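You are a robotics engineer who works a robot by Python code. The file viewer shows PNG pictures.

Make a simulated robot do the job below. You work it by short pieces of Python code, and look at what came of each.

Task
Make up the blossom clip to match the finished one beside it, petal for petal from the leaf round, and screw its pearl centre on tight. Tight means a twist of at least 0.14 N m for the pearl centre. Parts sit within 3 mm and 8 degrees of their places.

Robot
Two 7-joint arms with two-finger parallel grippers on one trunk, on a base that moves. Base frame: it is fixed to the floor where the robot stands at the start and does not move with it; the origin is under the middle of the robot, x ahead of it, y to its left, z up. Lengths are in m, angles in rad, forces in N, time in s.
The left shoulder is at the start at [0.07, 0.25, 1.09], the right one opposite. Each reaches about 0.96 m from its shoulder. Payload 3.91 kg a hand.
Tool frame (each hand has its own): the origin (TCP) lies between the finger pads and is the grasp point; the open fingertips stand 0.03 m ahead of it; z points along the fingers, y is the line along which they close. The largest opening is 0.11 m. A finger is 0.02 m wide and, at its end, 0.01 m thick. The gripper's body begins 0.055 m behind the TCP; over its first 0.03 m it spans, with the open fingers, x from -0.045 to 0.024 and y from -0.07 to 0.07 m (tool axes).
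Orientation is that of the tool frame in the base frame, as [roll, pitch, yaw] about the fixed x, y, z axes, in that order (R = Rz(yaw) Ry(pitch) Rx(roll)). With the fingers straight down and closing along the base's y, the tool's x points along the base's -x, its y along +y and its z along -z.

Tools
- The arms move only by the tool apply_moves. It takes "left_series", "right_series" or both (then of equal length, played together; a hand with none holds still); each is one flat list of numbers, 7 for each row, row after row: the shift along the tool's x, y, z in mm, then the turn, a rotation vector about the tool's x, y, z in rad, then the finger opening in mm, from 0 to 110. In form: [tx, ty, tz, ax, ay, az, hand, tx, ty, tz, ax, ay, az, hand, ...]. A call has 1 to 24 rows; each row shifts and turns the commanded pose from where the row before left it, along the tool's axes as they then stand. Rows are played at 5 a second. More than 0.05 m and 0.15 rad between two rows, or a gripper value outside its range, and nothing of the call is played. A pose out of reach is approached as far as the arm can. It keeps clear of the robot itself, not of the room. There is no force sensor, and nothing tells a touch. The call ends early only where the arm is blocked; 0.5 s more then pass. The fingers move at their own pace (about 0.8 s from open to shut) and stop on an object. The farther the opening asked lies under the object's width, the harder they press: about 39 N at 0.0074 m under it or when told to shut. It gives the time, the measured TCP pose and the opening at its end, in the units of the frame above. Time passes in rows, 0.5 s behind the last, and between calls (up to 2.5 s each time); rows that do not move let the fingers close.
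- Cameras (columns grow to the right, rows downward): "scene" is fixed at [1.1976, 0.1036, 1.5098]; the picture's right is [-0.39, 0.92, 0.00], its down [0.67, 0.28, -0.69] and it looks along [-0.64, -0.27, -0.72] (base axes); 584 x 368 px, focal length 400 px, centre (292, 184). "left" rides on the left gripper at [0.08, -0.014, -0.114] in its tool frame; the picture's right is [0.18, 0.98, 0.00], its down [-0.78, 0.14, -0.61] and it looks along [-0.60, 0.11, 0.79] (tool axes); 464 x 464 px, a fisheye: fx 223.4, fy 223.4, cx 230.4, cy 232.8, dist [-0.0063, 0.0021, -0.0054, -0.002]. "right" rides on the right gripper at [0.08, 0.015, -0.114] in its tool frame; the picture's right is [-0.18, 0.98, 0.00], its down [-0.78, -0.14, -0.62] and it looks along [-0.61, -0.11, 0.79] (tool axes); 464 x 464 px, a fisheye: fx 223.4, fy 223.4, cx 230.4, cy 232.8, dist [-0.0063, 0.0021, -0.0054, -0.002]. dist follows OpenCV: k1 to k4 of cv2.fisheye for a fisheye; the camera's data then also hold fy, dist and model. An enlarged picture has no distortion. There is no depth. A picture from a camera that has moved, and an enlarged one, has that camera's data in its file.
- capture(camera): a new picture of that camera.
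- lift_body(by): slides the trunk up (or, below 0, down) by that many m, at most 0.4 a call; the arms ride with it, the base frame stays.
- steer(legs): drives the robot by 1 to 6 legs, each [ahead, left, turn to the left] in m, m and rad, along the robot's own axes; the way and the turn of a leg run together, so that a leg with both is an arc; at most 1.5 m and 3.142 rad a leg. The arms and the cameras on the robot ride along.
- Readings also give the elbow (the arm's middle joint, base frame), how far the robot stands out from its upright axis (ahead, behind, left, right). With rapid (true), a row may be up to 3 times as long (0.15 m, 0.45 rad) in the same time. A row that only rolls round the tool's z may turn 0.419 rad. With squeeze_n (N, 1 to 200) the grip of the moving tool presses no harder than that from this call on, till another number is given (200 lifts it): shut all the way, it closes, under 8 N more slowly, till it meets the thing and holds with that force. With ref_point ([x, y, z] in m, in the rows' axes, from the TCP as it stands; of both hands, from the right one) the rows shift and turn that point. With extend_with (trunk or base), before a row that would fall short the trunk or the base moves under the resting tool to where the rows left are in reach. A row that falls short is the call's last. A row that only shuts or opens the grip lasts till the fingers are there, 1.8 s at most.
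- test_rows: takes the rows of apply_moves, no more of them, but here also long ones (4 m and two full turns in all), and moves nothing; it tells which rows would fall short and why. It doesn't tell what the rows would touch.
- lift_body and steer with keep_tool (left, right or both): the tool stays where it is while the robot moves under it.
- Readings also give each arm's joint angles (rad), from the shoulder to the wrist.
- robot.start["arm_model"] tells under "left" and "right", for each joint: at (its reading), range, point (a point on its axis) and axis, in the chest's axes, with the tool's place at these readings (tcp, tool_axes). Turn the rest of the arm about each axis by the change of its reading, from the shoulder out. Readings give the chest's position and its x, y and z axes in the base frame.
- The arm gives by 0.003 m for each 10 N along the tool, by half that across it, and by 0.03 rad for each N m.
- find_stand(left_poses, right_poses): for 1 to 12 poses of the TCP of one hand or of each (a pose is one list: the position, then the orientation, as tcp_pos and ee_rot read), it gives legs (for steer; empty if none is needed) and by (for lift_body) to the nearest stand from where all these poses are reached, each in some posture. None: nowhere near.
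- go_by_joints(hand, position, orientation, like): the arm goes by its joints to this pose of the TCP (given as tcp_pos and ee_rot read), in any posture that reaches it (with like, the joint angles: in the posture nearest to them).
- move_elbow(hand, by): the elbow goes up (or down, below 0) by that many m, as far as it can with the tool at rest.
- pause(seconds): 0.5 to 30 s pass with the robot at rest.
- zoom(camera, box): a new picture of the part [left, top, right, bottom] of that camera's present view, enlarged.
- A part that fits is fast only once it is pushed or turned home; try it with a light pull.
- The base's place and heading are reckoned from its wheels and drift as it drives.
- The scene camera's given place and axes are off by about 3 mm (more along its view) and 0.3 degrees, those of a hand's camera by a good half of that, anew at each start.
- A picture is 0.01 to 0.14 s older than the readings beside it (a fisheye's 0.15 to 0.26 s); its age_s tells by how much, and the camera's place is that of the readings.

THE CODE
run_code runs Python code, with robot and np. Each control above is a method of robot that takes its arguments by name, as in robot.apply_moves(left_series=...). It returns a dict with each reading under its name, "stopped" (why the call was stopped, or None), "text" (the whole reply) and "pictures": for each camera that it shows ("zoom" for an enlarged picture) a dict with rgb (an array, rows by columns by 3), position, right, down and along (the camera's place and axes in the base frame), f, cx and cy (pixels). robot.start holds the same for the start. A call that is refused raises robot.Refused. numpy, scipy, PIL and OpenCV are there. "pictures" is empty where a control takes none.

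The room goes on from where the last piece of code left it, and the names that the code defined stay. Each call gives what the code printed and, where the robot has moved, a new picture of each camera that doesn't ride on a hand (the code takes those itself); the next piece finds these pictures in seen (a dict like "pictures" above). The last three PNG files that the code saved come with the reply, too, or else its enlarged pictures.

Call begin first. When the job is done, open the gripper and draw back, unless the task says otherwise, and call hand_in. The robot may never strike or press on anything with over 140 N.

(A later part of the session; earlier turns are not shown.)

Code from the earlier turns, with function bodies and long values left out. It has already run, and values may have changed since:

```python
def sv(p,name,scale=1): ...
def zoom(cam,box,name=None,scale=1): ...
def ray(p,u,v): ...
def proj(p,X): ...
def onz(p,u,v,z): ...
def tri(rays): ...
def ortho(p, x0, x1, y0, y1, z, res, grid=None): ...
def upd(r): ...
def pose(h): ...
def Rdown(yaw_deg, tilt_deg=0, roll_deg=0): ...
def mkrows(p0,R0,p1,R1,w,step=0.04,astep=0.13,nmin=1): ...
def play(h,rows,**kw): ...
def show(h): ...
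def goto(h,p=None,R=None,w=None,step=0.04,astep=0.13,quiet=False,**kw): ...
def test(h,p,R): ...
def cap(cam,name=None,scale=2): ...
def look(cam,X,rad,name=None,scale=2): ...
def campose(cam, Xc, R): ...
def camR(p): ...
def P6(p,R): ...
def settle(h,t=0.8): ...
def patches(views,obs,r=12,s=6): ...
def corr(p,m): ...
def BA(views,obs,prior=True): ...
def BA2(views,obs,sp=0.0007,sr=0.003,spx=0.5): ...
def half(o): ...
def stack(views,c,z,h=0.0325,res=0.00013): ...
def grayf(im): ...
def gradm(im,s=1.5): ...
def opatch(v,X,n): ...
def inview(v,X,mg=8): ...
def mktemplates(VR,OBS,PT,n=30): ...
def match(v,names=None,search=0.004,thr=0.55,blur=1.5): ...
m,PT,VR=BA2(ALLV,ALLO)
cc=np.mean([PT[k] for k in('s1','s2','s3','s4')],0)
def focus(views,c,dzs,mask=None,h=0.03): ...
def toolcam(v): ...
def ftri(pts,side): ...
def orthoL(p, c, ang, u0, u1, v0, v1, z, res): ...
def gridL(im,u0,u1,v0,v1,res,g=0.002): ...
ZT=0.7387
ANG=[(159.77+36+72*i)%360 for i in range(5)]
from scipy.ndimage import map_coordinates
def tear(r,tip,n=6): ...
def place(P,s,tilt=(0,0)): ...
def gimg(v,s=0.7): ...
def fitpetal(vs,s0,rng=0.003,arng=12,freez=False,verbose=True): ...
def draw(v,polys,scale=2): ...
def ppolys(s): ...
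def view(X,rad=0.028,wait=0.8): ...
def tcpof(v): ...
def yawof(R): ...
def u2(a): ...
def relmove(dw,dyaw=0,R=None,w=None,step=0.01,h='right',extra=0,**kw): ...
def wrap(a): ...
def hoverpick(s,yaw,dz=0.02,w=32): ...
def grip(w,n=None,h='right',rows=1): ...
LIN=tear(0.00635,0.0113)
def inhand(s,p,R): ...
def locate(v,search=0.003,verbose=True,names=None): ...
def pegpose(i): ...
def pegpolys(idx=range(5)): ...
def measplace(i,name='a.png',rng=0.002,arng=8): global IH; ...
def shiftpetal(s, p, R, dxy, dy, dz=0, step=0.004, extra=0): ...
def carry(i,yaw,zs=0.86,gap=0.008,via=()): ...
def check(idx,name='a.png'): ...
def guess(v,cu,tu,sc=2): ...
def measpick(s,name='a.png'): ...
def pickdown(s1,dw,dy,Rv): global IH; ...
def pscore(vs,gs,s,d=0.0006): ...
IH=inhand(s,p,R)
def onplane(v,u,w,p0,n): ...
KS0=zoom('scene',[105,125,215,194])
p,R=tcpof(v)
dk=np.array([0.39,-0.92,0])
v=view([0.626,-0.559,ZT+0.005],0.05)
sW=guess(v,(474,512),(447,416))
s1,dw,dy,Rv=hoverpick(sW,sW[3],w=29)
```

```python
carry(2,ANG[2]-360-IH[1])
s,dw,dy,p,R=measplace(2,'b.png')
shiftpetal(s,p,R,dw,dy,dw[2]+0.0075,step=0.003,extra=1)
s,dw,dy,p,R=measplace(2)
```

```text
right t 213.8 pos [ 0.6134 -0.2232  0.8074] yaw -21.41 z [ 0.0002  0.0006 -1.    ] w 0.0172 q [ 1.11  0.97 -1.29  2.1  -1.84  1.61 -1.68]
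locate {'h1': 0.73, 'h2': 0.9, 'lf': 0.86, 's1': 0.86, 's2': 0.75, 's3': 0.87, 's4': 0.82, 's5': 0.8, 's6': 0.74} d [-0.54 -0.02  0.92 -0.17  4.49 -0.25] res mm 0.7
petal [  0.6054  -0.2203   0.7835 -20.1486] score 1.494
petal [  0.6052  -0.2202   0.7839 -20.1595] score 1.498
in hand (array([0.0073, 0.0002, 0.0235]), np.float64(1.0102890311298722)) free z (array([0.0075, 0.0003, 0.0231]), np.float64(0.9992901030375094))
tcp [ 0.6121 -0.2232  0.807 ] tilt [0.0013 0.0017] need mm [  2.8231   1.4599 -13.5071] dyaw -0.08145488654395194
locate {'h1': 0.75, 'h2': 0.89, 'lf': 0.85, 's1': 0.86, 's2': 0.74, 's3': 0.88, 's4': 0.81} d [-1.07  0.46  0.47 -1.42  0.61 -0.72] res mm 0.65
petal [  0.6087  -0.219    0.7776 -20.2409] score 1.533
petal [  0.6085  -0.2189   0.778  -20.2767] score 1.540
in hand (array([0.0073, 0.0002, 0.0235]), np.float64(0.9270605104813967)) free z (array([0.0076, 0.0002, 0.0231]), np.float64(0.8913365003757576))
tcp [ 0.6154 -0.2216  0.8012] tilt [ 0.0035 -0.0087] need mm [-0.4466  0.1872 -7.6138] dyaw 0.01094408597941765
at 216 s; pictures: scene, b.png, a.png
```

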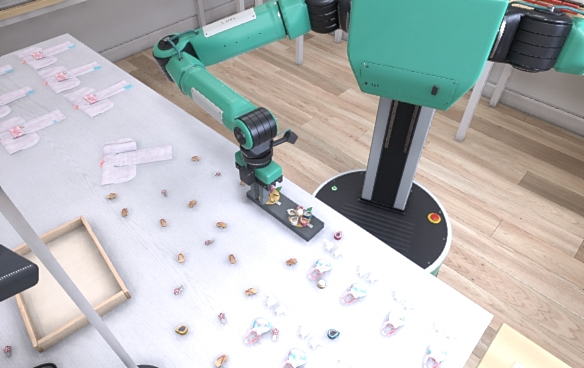

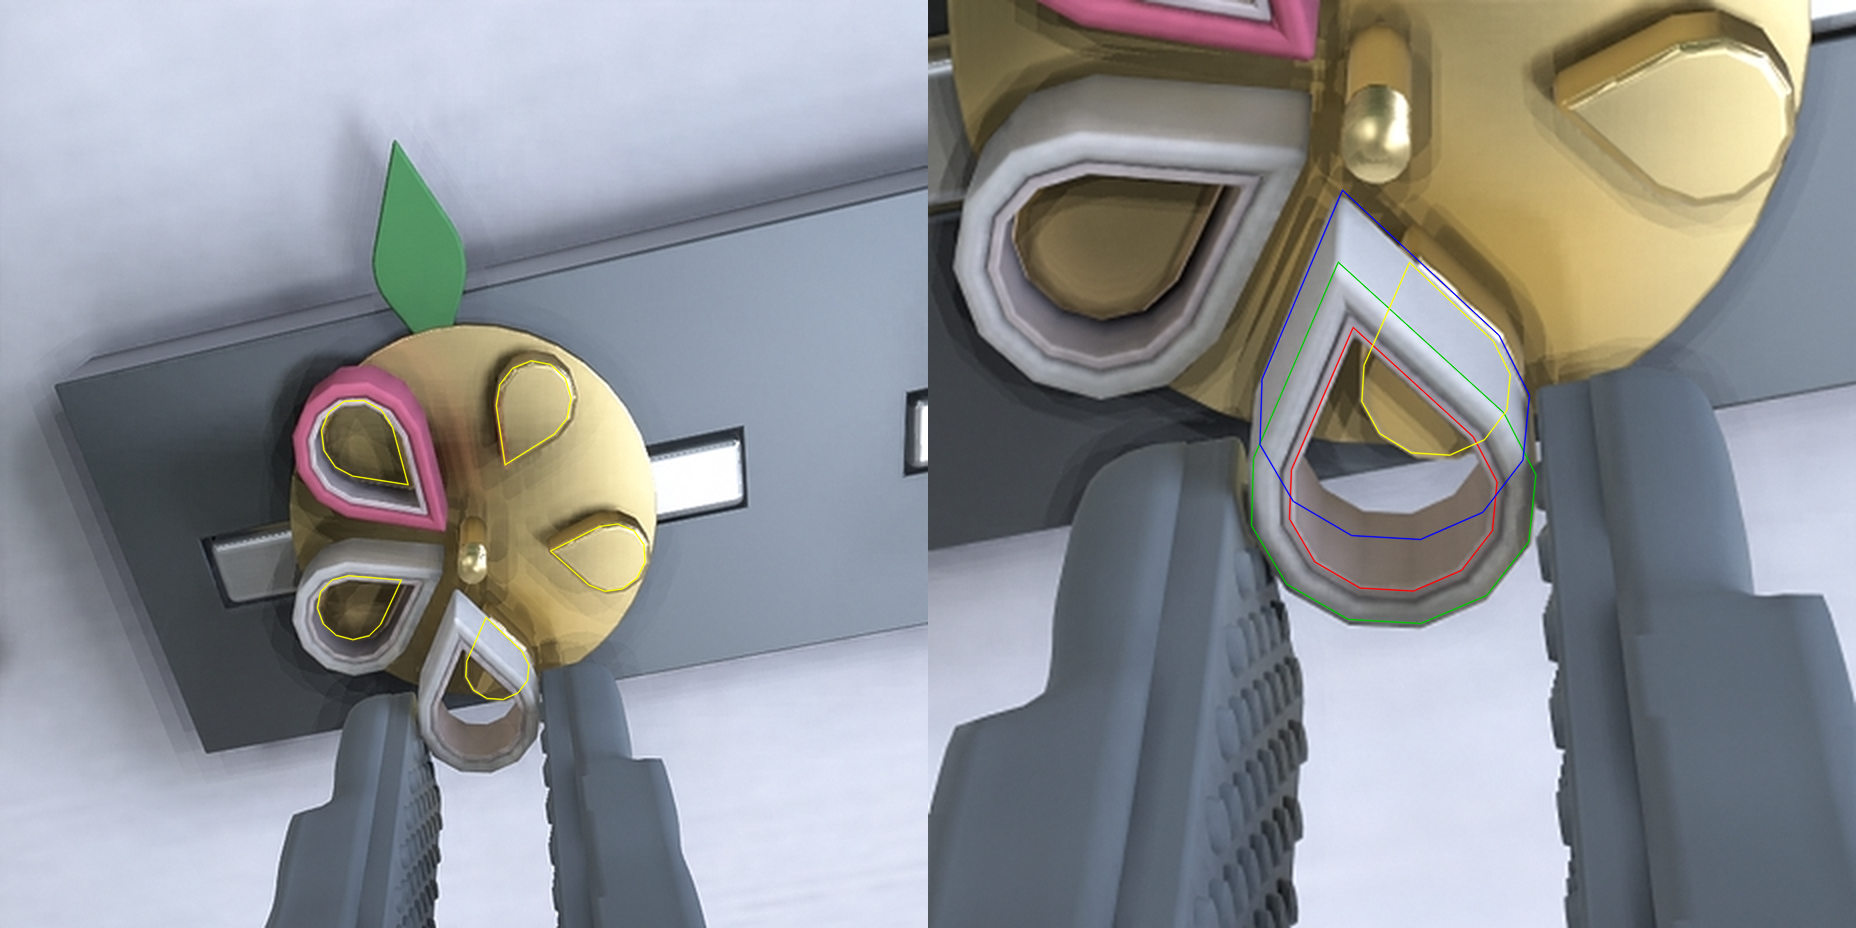

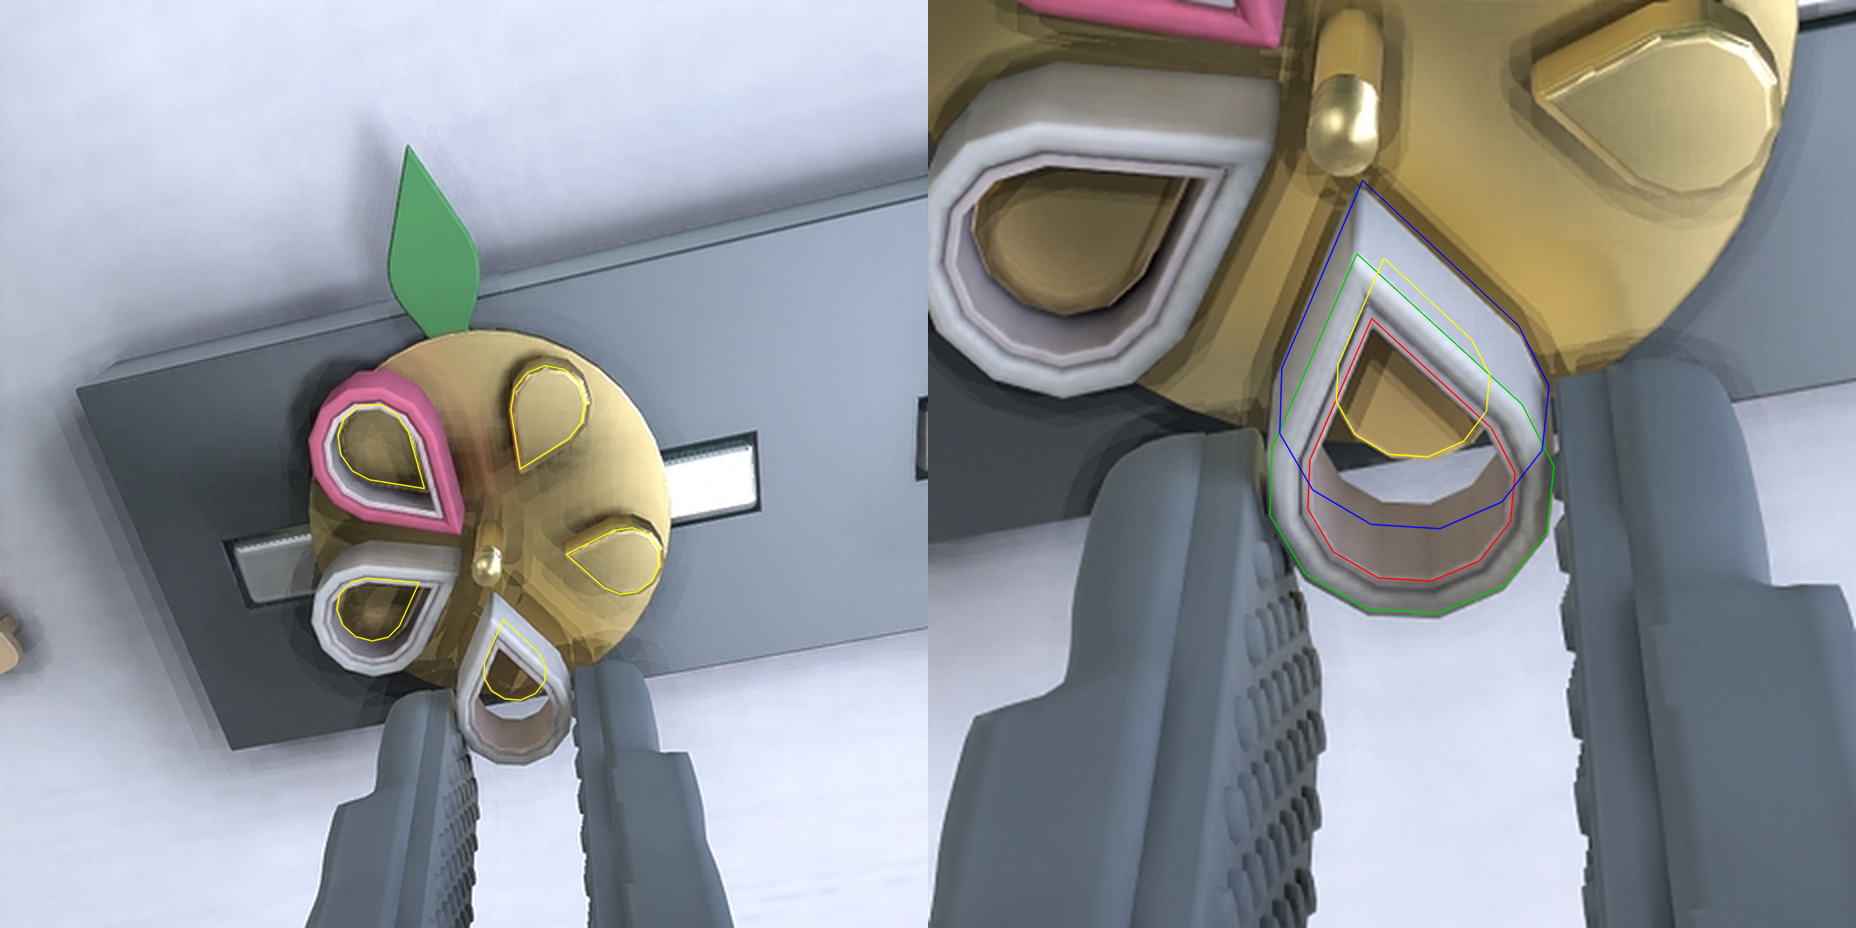

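```python
cc0=cc.copy(); cc=cc0+0.00035*u2(69.8); PT['lf']=PT['lf']+0.0006*u2(69.8)
dw=dw+0.00035*u2(69.8)
def insert(i,s,dw,dy,p,R):
    for k in range(8):
        lat=np.linalg.norm(dw[:2]); z0=s[2]
        if dw[2]<-0.0048:   # not yet on the peg
            dz=0 if lat>0.0008 else (-0.0025 if lat>0.0005 else -0.0035)
            shiftpetal(s,p,R,dw*0.7,dy*0.5,dz,step=0.001,extra=1)
        elif dw[2]<-0.0003:
            dz=dw[2]-0.001
            shiftpetal(s,p,R,dw*0.5,0,dz,step=0.001,extra=1)
        else: return s,dw,dy,p,R,True
        s,dw,dy,p,R=measplace(i,'b.png')
        ih=inhand(s,p,R)
        if np.linalg.norm(ih[0][:2]-IH[0][:2])>0.0007 or abs(ih[1]-IH[1])>3: print('slipped'); break
        if dz<-0.002 and s[2]-z0>dz+0.002 and dw[2]<-0.001: print('held up'); break
    return s,dw,dy,p,R,False
s,dw,dy,p,R,ok=insert(2,s,dw,dy,p,R); print(ok)
if ok:
    grip(23); settle('right',0.5)
    relmove([0,0,0.03],0,R,step=0.006)
    v=check([0,1,2])
```

```text
locate {'h1': 0.75, 'h2': 0.89, 'lf': 0.86, 's1': 0.85, 's2': 0.73, 's3': 0.88, 's4': 0.81, 's5': 0.76} d [-0.42 -0.41  0.37  0.21  1.04 -0.79] res mm 0.39
petal [  0.6093  -0.2188   0.7749 -20.3345] score 1.539
petal [  0.609   -0.2187   0.7755 -20.3825] score 1.551
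in hand (array([0.0073, 0.0002, 0.0235]), np.float64(0.8645119170231226)) free z (array([0.0076, 0.0003, 0.0229]), np.float64(0.816493087466057))
tcp [ 0.616  -0.2215  0.7985] tilt [ 0.0038 -0.0097] need mm [-0.9715  0.3496 -4.9154] dyaw 0.10445820801567152
locate {'h1': 0.74, 'h2': 0.89, 'lf': 0.85, 's1': 0.86, 's2': 0.73, 's3': 0.88, 's4': 0.82, 's5': 0.86, 's6': 0.85} d [ 0.77  0.14  0.14 -0.96  3.53 -0.93] res mm 0.15
petal [  0.6082  -0.2192   0.7743 -20.2407] score 1.575
petal [  0.6081  -0.2191   0.7745 -20.2782] score 1.576
in hand (array([0.0074, 0.0002, 0.0235]), np.float64(0.9523533611475727)) free z (array([0.0075, 0.0002, 0.0233]), np.float64(0.9148841696138845))
tcp [ 0.6149 -0.2218  0.7978] tilt [ 0.0046 -0.0073] need mm [ 0.1101  0.6665 -4.2729] dyaw 0.010681233137120216
locate {'h1': 0.76, 'h2': 0.89, 'lf': 0.85, 's1': 0.85, 's2': 0.72, 's3': 0.87, 's4': 0.87, 's5': 0.84, 's6': 0.85} d [ 1.38 -1.06  0.08  0.29  0.6   0.28] res mm 0.64
petal [  0.6083  -0.218    0.7687 -20.2048] score 1.601
petal [  0.6081  -0.2179   0.7691 -20.2552] score 1.608
in hand (array([0.0073, 0.0002, 0.0235]), np.float64(1.0144067386224265)) free z (array([0.0076, 0.0002, 0.0231]), np.float64(0.9639589686626664))
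tcp [ 0.615  -0.2206  0.7923] tilt [ 0.0023 -0.0092] need mm [ 0.0159 -0.4706  1.289 ] dyaw -0.025207248829588025
True
width 0.0227
locate {'h1': 0.73, 'h2': 0.9, 'lf': 0.86, 's1': 0.87, 's3': 0.87, 's4': 0.87, 's5': 0.76} d [-0.14 -0.35  0.16  0.07 -0.32 -1.44] res mm 0.48
0 off mm [0.17 0.31] deg -0.0 | free [-0.08  0.72  1.77]
1 off mm [-0.34  0.86] deg 0.4 | free [-0.24  0.72 -0.43]
2 off mm [-0.51  0.64] deg 0.3 | free [-0.31  0.51 -0.54]
at 225 s; pictures: scene, b.png, a.png
```

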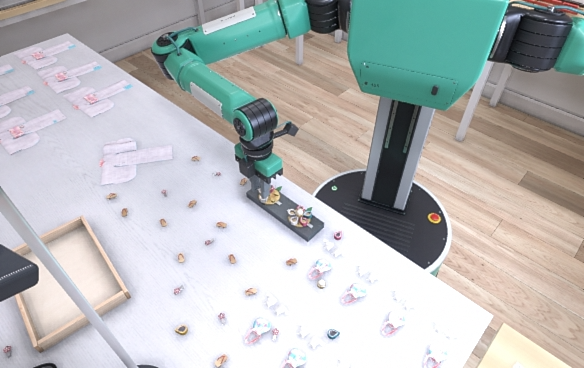

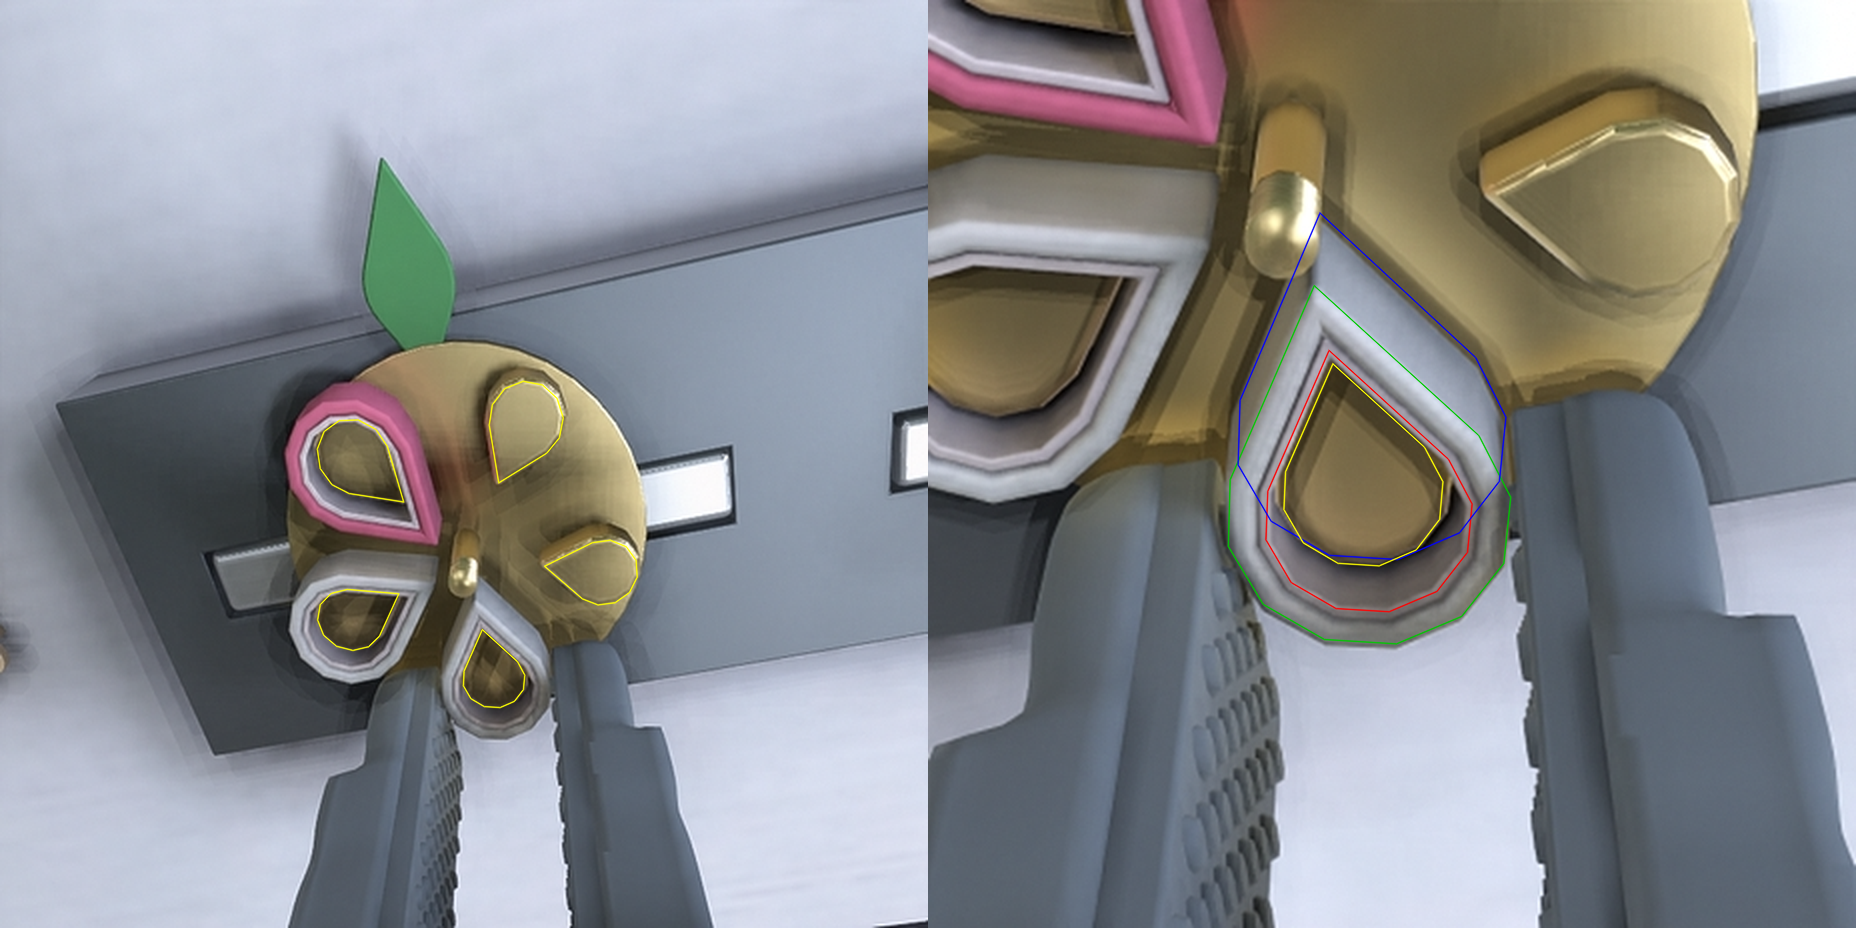

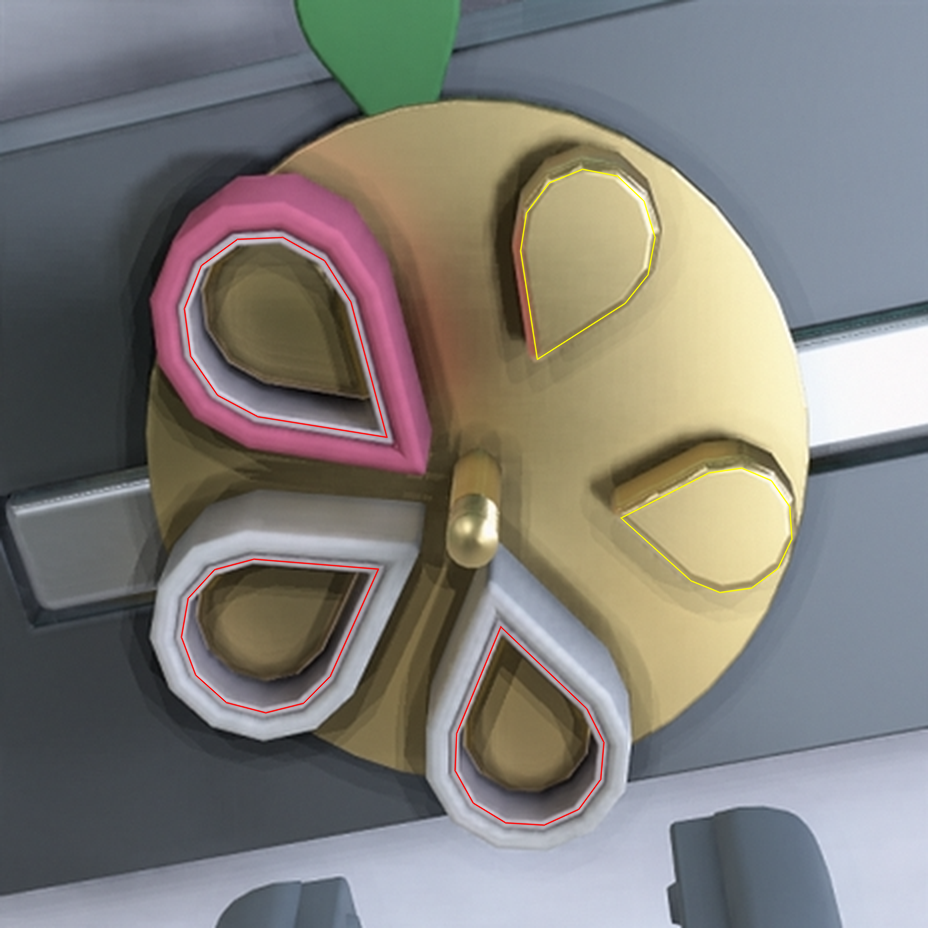

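```python
goto('right',[0.615,-0.22,0.87],quiet=True,w=16)
pk=np.array([0.556,-0.589,0])
goto('right',[pk[0],pk[1],0.85],Rdown(-52.3),quiet=True)
goto('right',[pk[0],pk[1],ZT+0.03+0.025],Rdown(-52.3),step=0.02)
v=view(pk+[0,0,ZT],0.05); p,R=tcpof(v); p=(p+pose('right')[0])/2; print(p); sv(v,'a.png',2)
relmove(np.r_[pk[:2],ZT+0.03+0.007]-p,0,R,step=0.005,extra=1)
v=view(pk+[0,0,ZT],0.05); p,R=tcpof(v); p=(p+pose('right')[0])/2; print(p)
relmove([0,0,ZT+0.03+0.001-p[2]],0,R,step=0.002,extra=1)
relmove(-dk*0.038,0,R,step=0.004,extra=1); show('right')
relmove([0,0,0.012],0,R,step=0.003)
relmove([0,0,0.07],0,R,step=0.02)
goto('right',[0.60,-0.30,0.90],Rdown(-60),w=32)
z=zoom('scene',[105,125,215,194])
sv(np.vstack([KS0['rgb'],z['rgb']]),'c.png',1.5)
```

```text
right t 230.4 pos [ 0.5569 -0.5875  0.7923] yaw -52.29 z [-0.0023  0.002  -1.    ] w 0.0166 q [ 0.92  1.62 -1.25  1.77 -1.61  1.25 -2.07]
[ 0.5567 -0.5878  0.7919]
[ 0.5544 -0.5923  0.7764]
right t 236.5 pos [ 0.5407 -0.5577  0.7723] yaw -52.00 z [ 0.0048 -0.0052 -1.    ] w 0.0156 q [ 0.88  1.63 -1.27  1.87 -1.66  1.19 -1.98]
right t 240.8 pos [ 0.597  -0.2984  0.8967] yaw -60.02 z [ 0.0016 -0.006  -1.    ] w 0.0324 q [ 1.2   1.17 -1.16  2.17 -1.66  1.71 -1.14]
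at 241 s; pictures: scene, a.png, c.png
```

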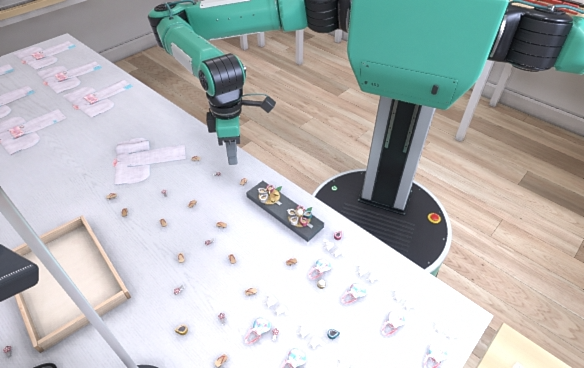

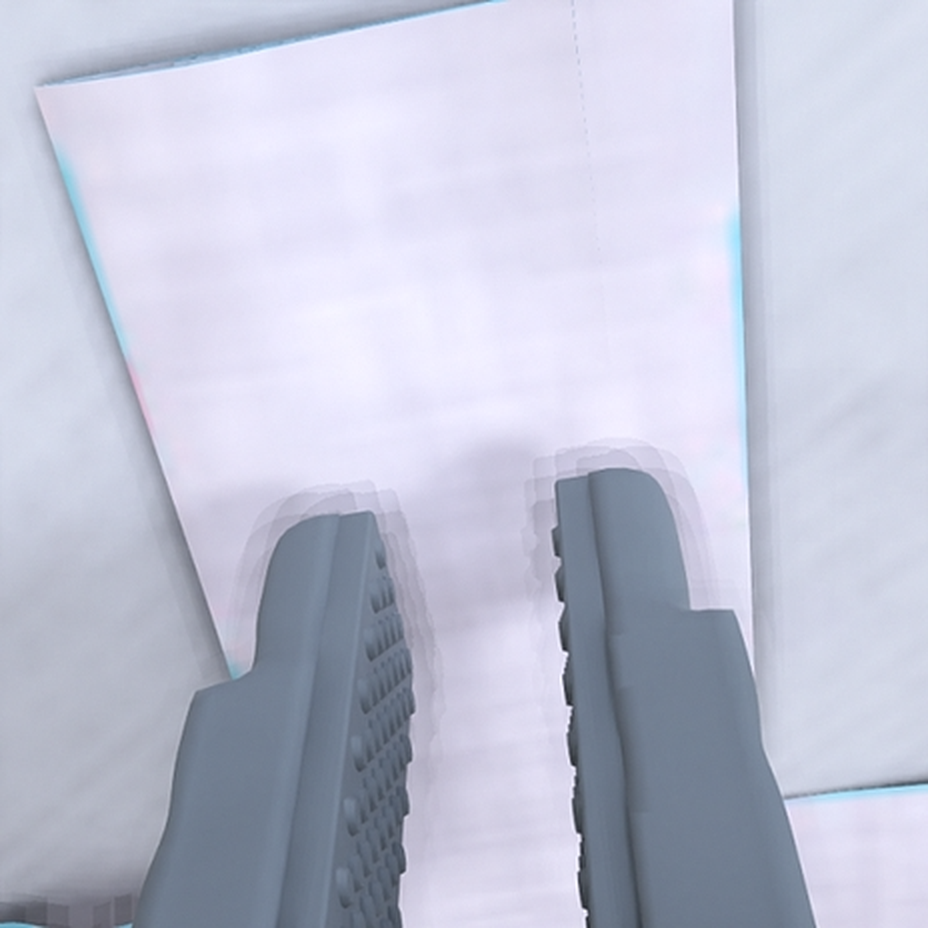

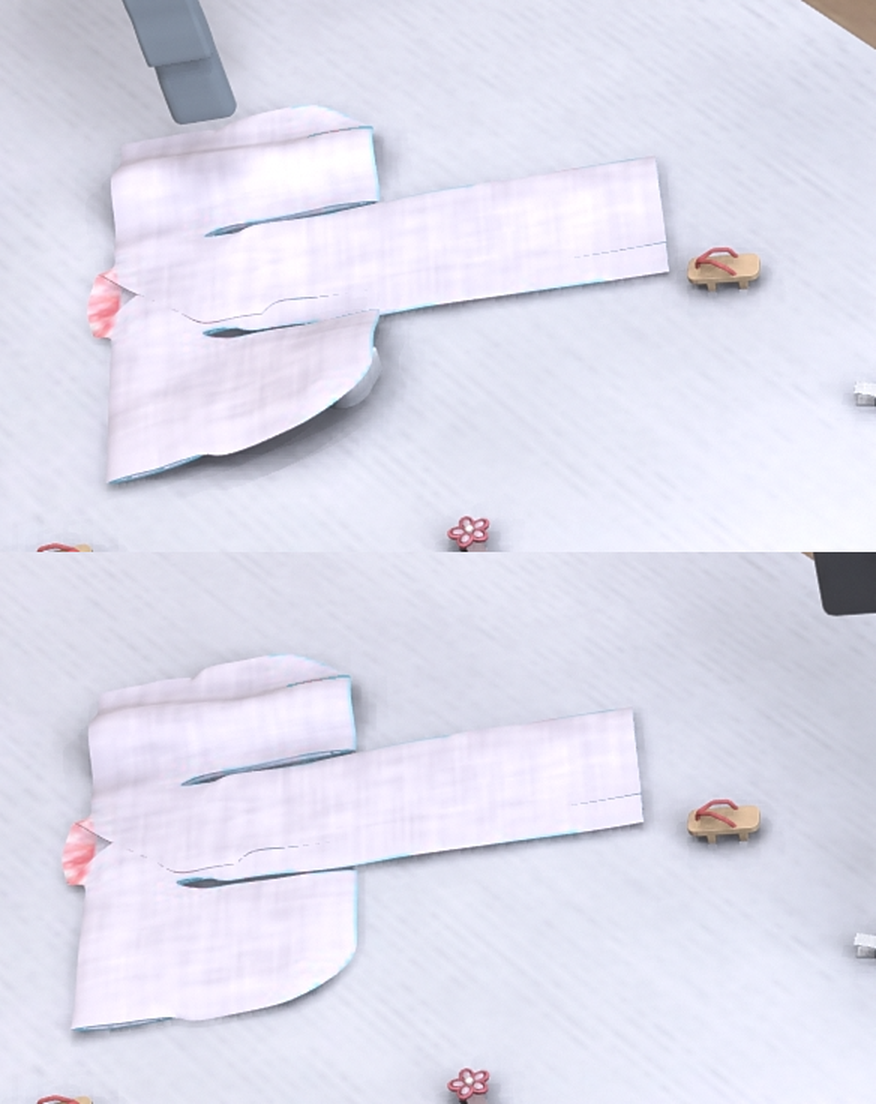

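```python
goto('right',[0.635,-0.013,0.85],Rdown(-10),w=30)
v=view([0.63,-0.013,ZT+0.005],0.05); sv(v,'a.png',2)
sv(ortho(v,0.59,0.69,-0.06,0.04,ZT+0.004,0.00012,0.01),'b.png')
test('right',[0.605,-0.19,0.80],Rdown(52))
```

```text
right t 243.0 pos [ 0.6367 -0.0157  0.851 ] yaw -10.23 z [-0.0049  0.0066 -1.    ] w 0.031 q [ 1.25  0.44 -1.35  1.9  -1.82  1.73 -1.55]
every row is in reach
at 244 s; pictures: scene, a.png, b.png
```

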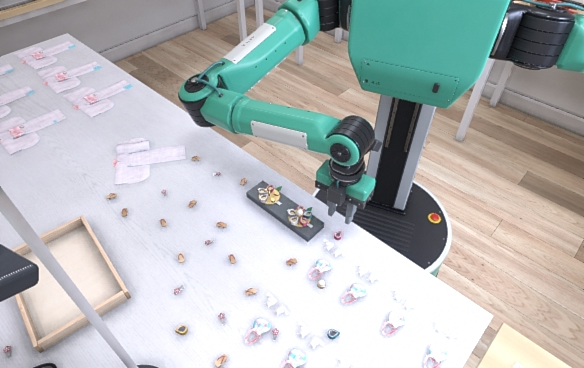

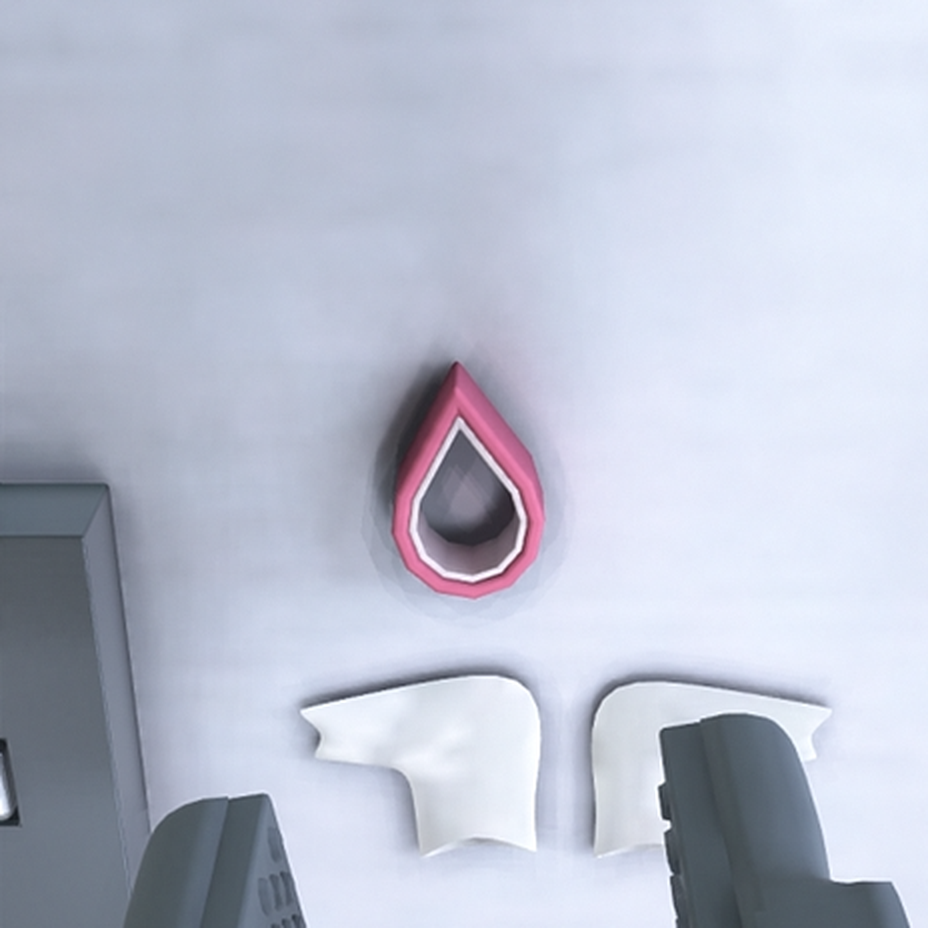

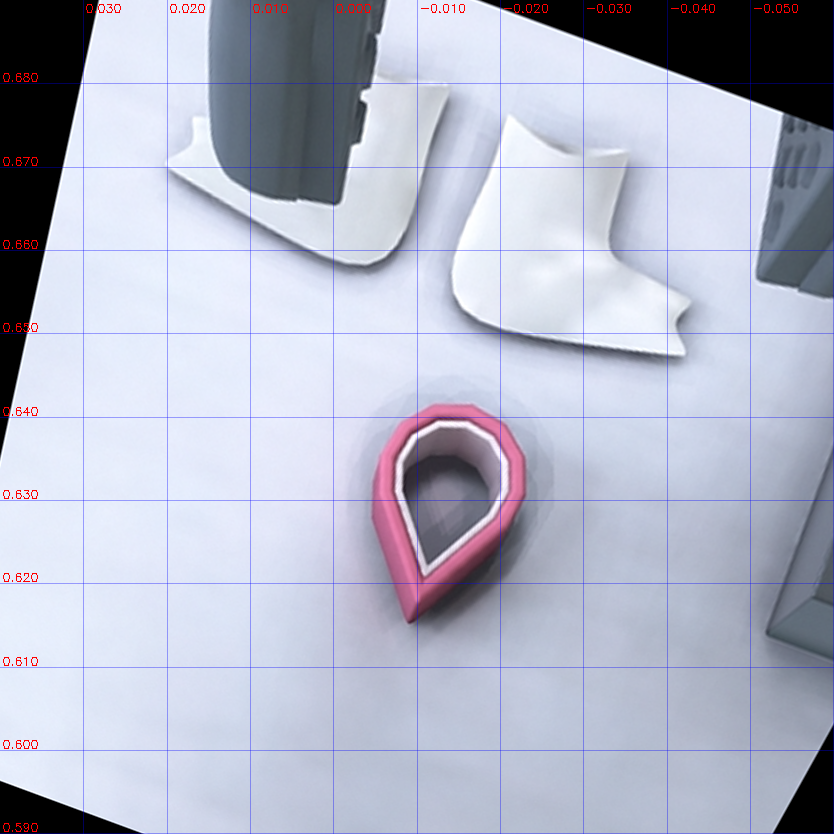

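```python
sP=guess(v,(469,524),(459,421))
s1,dw,dy,Rv=hoverpick(sP,sP[3],w=27)
if np.abs(dw[:2]).max()<0.004: s=pickdown(s1,dw,dy,Rv)
```

```text
petal [  0.6307  -0.0133   0.7493 -15.712 ] score 1.287
right t 247.0 pos [ 0.6337 -0.0144  0.7904] yaw -15.45 z [ 0.0002  0.0006 -1.    ] w 0.0277 q [ 1.18  0.44 -1.4   1.88 -1.92  1.67 -1.48]
petal [  0.6297  -0.0143   0.7513 -15.8151] score 1.775
tcp(cam) [ 0.6345 -0.0139  0.7916] tilt [0.0006 0.0008] in hand (array([ 0.0033, -0.002 ,  0.0428]), np.float64(-0.42342062998318397)) 
 need mm [  2.0539  -2.6112 -19.7613] dyaw -0.42
petal [  0.6297  -0.0153   0.7507 -15.8564] score 1.725
tcp(cam) [ 0.638  -0.0156  0.7703] tilt [ 0.0006 -0.001 ] in hand (array([ 0.0078, -0.0021,  0.0202]), np.float64(0.18007304523439416)) 
 need mm [-2.2728 -1.5363  2.8342] dyaw 0.18
width 0.017
petal [  0.6293  -0.0145   0.7513 -16.6441] score 1.572
tcp(cam) [ 0.6354 -0.0167  0.7738] tilt [ 0.0043 -0.0022] in hand (array([0.0052, 0.0002, 0.025 ]), np.float64(-0.607239960739804)) 
 need mm [ 0.9095 -0.1355 -2.0368] dyaw -0.61
petal [  0.6321  -0.0143   0.7688 -16.5044] score 1.011
petal [  0.6308  -0.0136   0.7715 -16.7041] score 1.268
IH (array([0.0065, 0.0004, 0.0226]), np.float64(-0.7390590274689544)) 0.017
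at 255 s; pictures: scene, b.png, c.png, a.png
```

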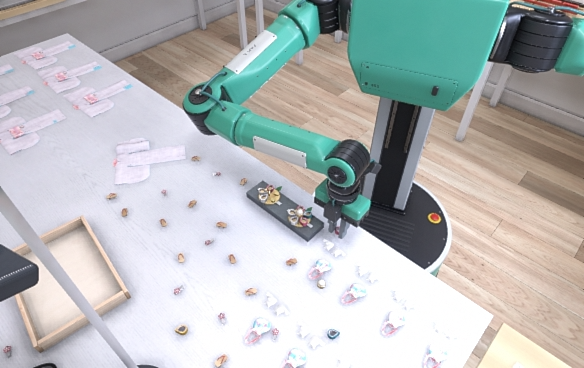

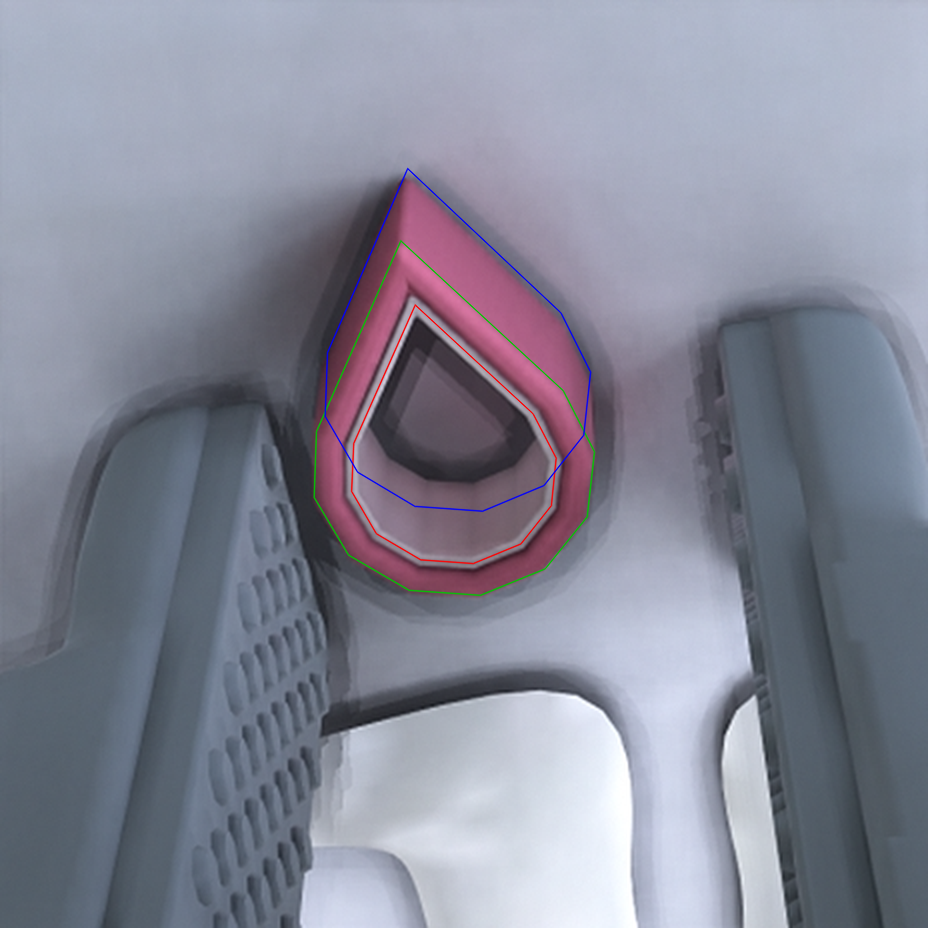

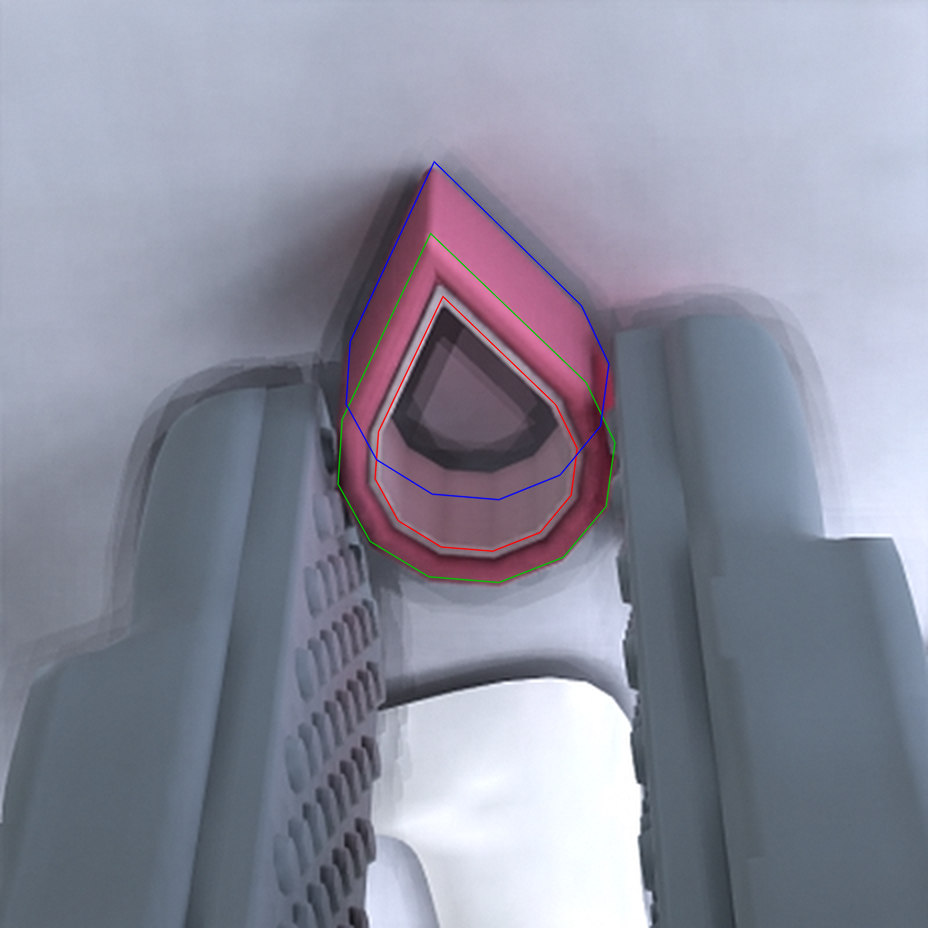

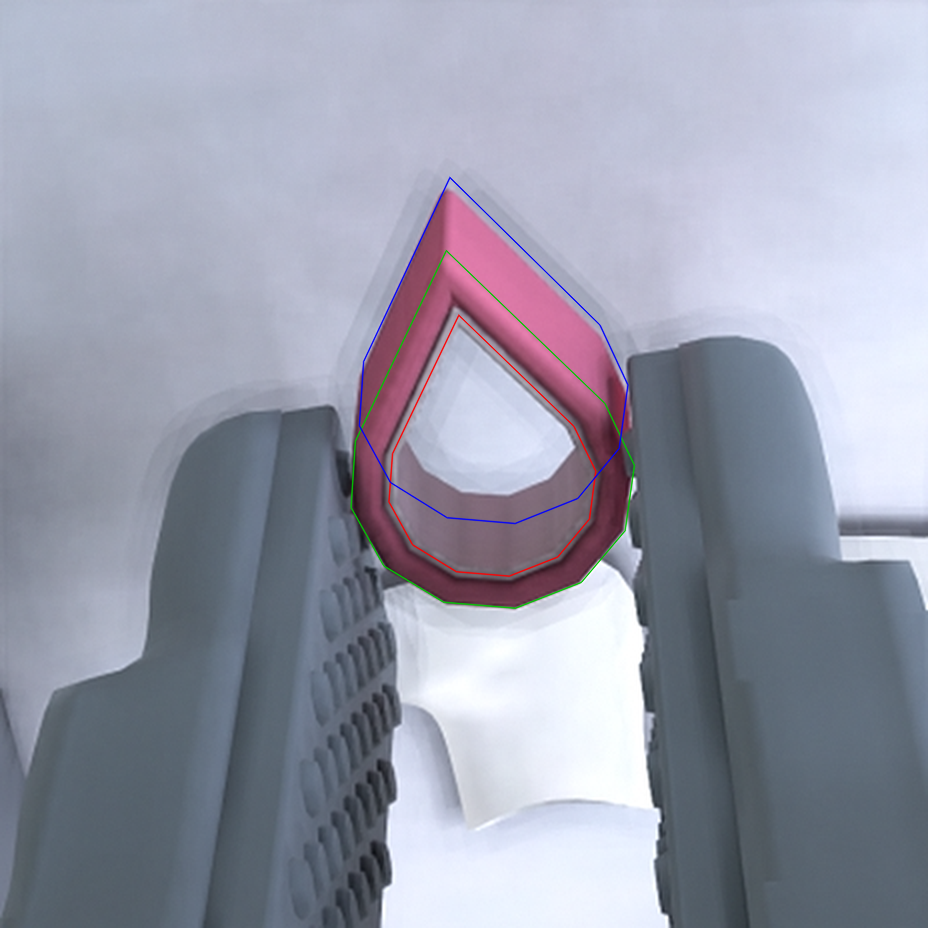

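```python
pscoreW=pscore
def pscoreC(vs,gs,s,d=0.0006):
    tot=0
    for v,g in zip(vs,gs):
        I=[]
        for k in (0,1,-1):
            uv=proj(v,place(LIN[1]+k*d*LIN[2],s)); I.append(map_coordinates(g,[uv[:,1]-0.5,uv[:,0]-0.5],order=1,mode='nearest'))
        tot+=np.mean(np.tanh((I[0]-0.5*(I[1]+I[2]))*2.5)+np.tanh(np.minimum(I[0]-I[1],I[0]-I[2])*2.5))
    return tot/len(vs)
pscore=pscoreC
IH=(np.array([0.0053,0.0002,0.0248]),-0.65)
carry(3,ANG[3]-IH[1])
s,dw,dy,p,R=measplace(3,'a.png')
```

```text
right t 260.5 pos [ 0.6051 -0.1914  0.8083] yaw 52.17 z [ 0.0006 -0.0018 -1.    ] w 0.017 q [ 1.2   0.91 -1.41  2.12 -1.83  1.57 -2.86]
locate {'h2': 0.88, 'lf': 0.9, 's1': 0.83, 's2': 0.78} d [ 0.09 -0.49  1.    0.12 -0.76  3.34] res mm 0.27
petal [ 0.6018 -0.195   0.783  51.752 ] score 0.889
petal [ 0.6019 -0.1948  0.7825 51.8771] score 0.891
in hand (array([0.0052, 0.0002, 0.0248]), np.float64(-0.23831809559746375)) free z (array([0.0049, 0.0002, 0.0253]), np.float64(-0.11318491670388653))
tcp [ 0.6052 -0.191   0.8078] tilt [-0.001  -0.0016] need mm [  0.0029  -0.2288 -13.0238] dyaw 0.018006160679419736
at 261 s; pictures: scene, a.png
```

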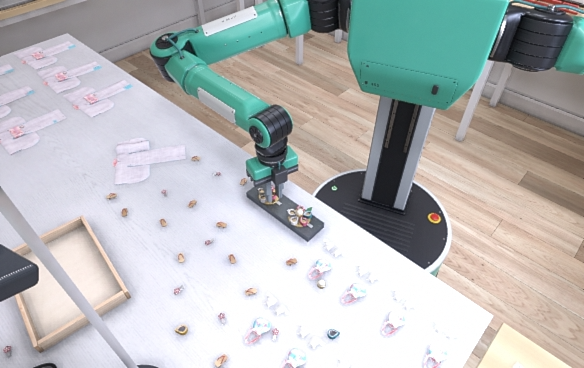

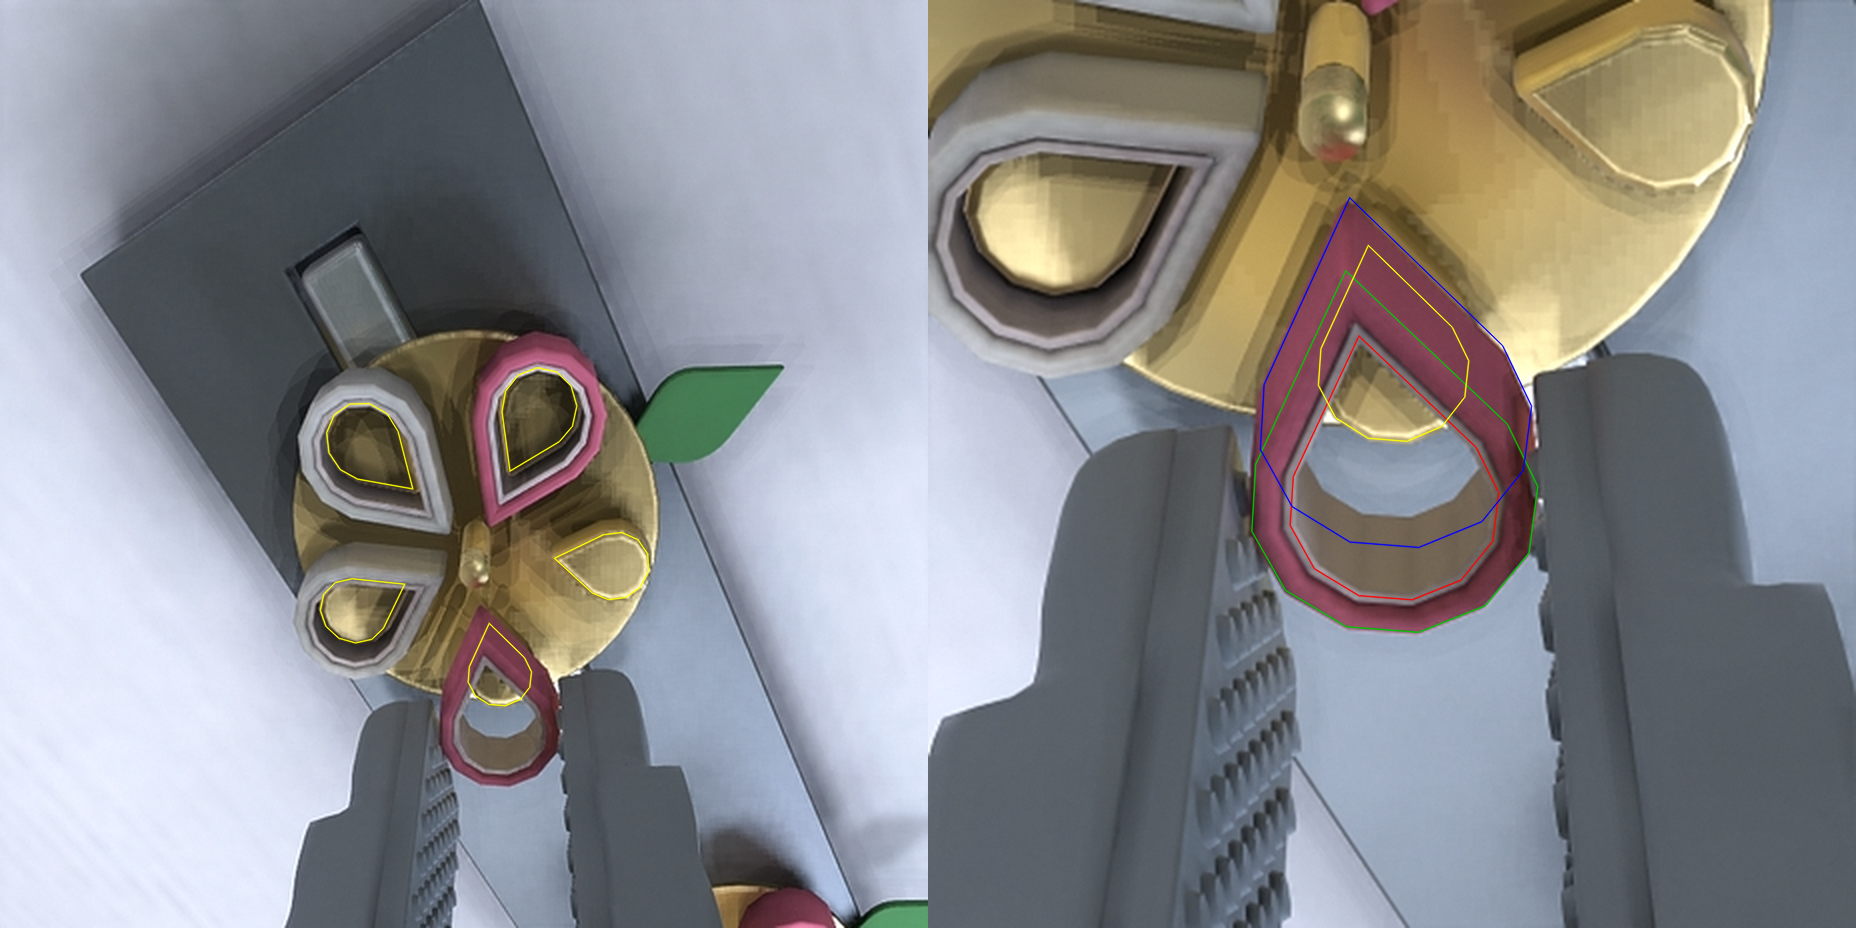

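```python
shiftpetal(s,p,R,dw,dy,dw[2]+0.0075,step=0.003,extra=1)
s,dw,dy,p,R=measplace(3,'b.png')
s,dw,dy,p,R,ok=insert(3,s,dw,dy,p,R); print(ok)
if ok:
    grip(22); settle('right',0.5)
    relmove([0,0,0.03],0,R,step=0.005)
    v=check([0,1,2,3])
```

```text
locate {'h2': 0.88, 'lf': 0.9, 's1': 0.83, 's2': 0.78} d [-0.1  -0.02  0.49 -0.32 -1.79  3.18] res mm 0.23
petal [ 0.6026 -0.195   0.7775 51.6772] score 1.281
petal [ 0.6027 -0.1949  0.7772 51.7812] score 1.282
in hand (array([0.0053, 0.0003, 0.0248]), np.float64(-0.3519086504292943)) free z (array([0.0051, 0.0002, 0.0251]), np.float64(-0.24782852351941642))
tcp [ 0.606  -0.191   0.8023] tilt [0.0003 0.0003] need mm [-0.8254 -0.1559 -7.481 ] dyaw 0.09283867251980382
locate {'h2': 0.89, 'lf': 0.89, 's1': 0.82, 's2': 0.75} d [-0.55  0.   -0.47  0.28 -2.98  1.36] res mm 0.24
petal [ 0.6016 -0.1951  0.7777 51.8459] score 1.299
petal [ 0.602  -0.1948  0.7768 51.7685] score 1.310
in hand (array([0.0053, 0.0002, 0.0248]), np.float64(-0.11345106499800295)) free z (array([0.0048, 0.0001, 0.0258]), np.float64(-0.19082176815354046))
tcp [ 0.605  -0.191   0.8025] tilt [ 0.0012 -0.0033] need mm [ 0.1715 -0.1031 -7.7245] dyaw -0.07588215107892893
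locate {'h2': 0.88, 'lf': 0.9, 's1': 0.82, 's2': 0.76} d [-0.17  0.11  0.11 -0.29 -2.28  2.52] res mm 0.31
petal [ 0.6014 -0.1945  0.774  51.7563] score 1.421
petal [ 0.6018 -0.1941  0.7729 51.7494] score 1.435
in hand (array([0.0052, 0.0002, 0.0248]), np.float64(-0.244042971897386)) free z (array([0.0046, 0.0001, 0.0259]), np.float64(-0.25093554351246894))
tcp [ 0.6047 -0.1904  0.7988] tilt [ 0.0004 -0.0033] need mm [ 0.3933 -0.7139 -3.9946] dyaw 0.013677360691673357
locate {'h2': 0.88, 'lf': 0.9, 's1': 0.83, 's2': 0.79} d [-0.32  0.05 -0.   -0.1  -0.31 -0.11] res mm 0.12
petal [ 0.602  -0.1951  0.7691 51.8363] score 1.609
petal [ 0.6024 -0.1948  0.768  51.8869] score 1.623
in hand (array([0.0053, 0.0002, 0.0248]), np.float64(-0.33585230523573273)) free z (array([0.0047, 0.0001, 0.0259]), np.float64(-0.285302987983016))
tcp [ 0.6053 -0.191   0.7939] tilt [ 0.0009 -0.0035] need mm [-0.2172 -0.0402  0.9342] dyaw -0.06633958850238741
True
width 0.0219
locate {'h2': 0.89, 'lf': 0.9, 's1': 0.84, 's2': 0.82, 's4': 0.78} d [-0.56 -0.18 -0.27  1.25 -0.15 -2.81] res mm 0.15
0 off mm [0.32 0.1 ] deg -0.6 | free [ 0.52  0.27 -1.2 ]
1 off mm [-0.26  0.52] deg -0.1 | free [ 0.33  0.64 -2.35]
2 off mm [-0.36  0.11] deg -0.1 | free [ 0.3   0.36 -1.79]
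3 off mm [-0.28 -0.39] deg 0.4 | free [-0.18 -0.3  -0.33]
at 272 s; pictures: scene, b.png, a.png
```

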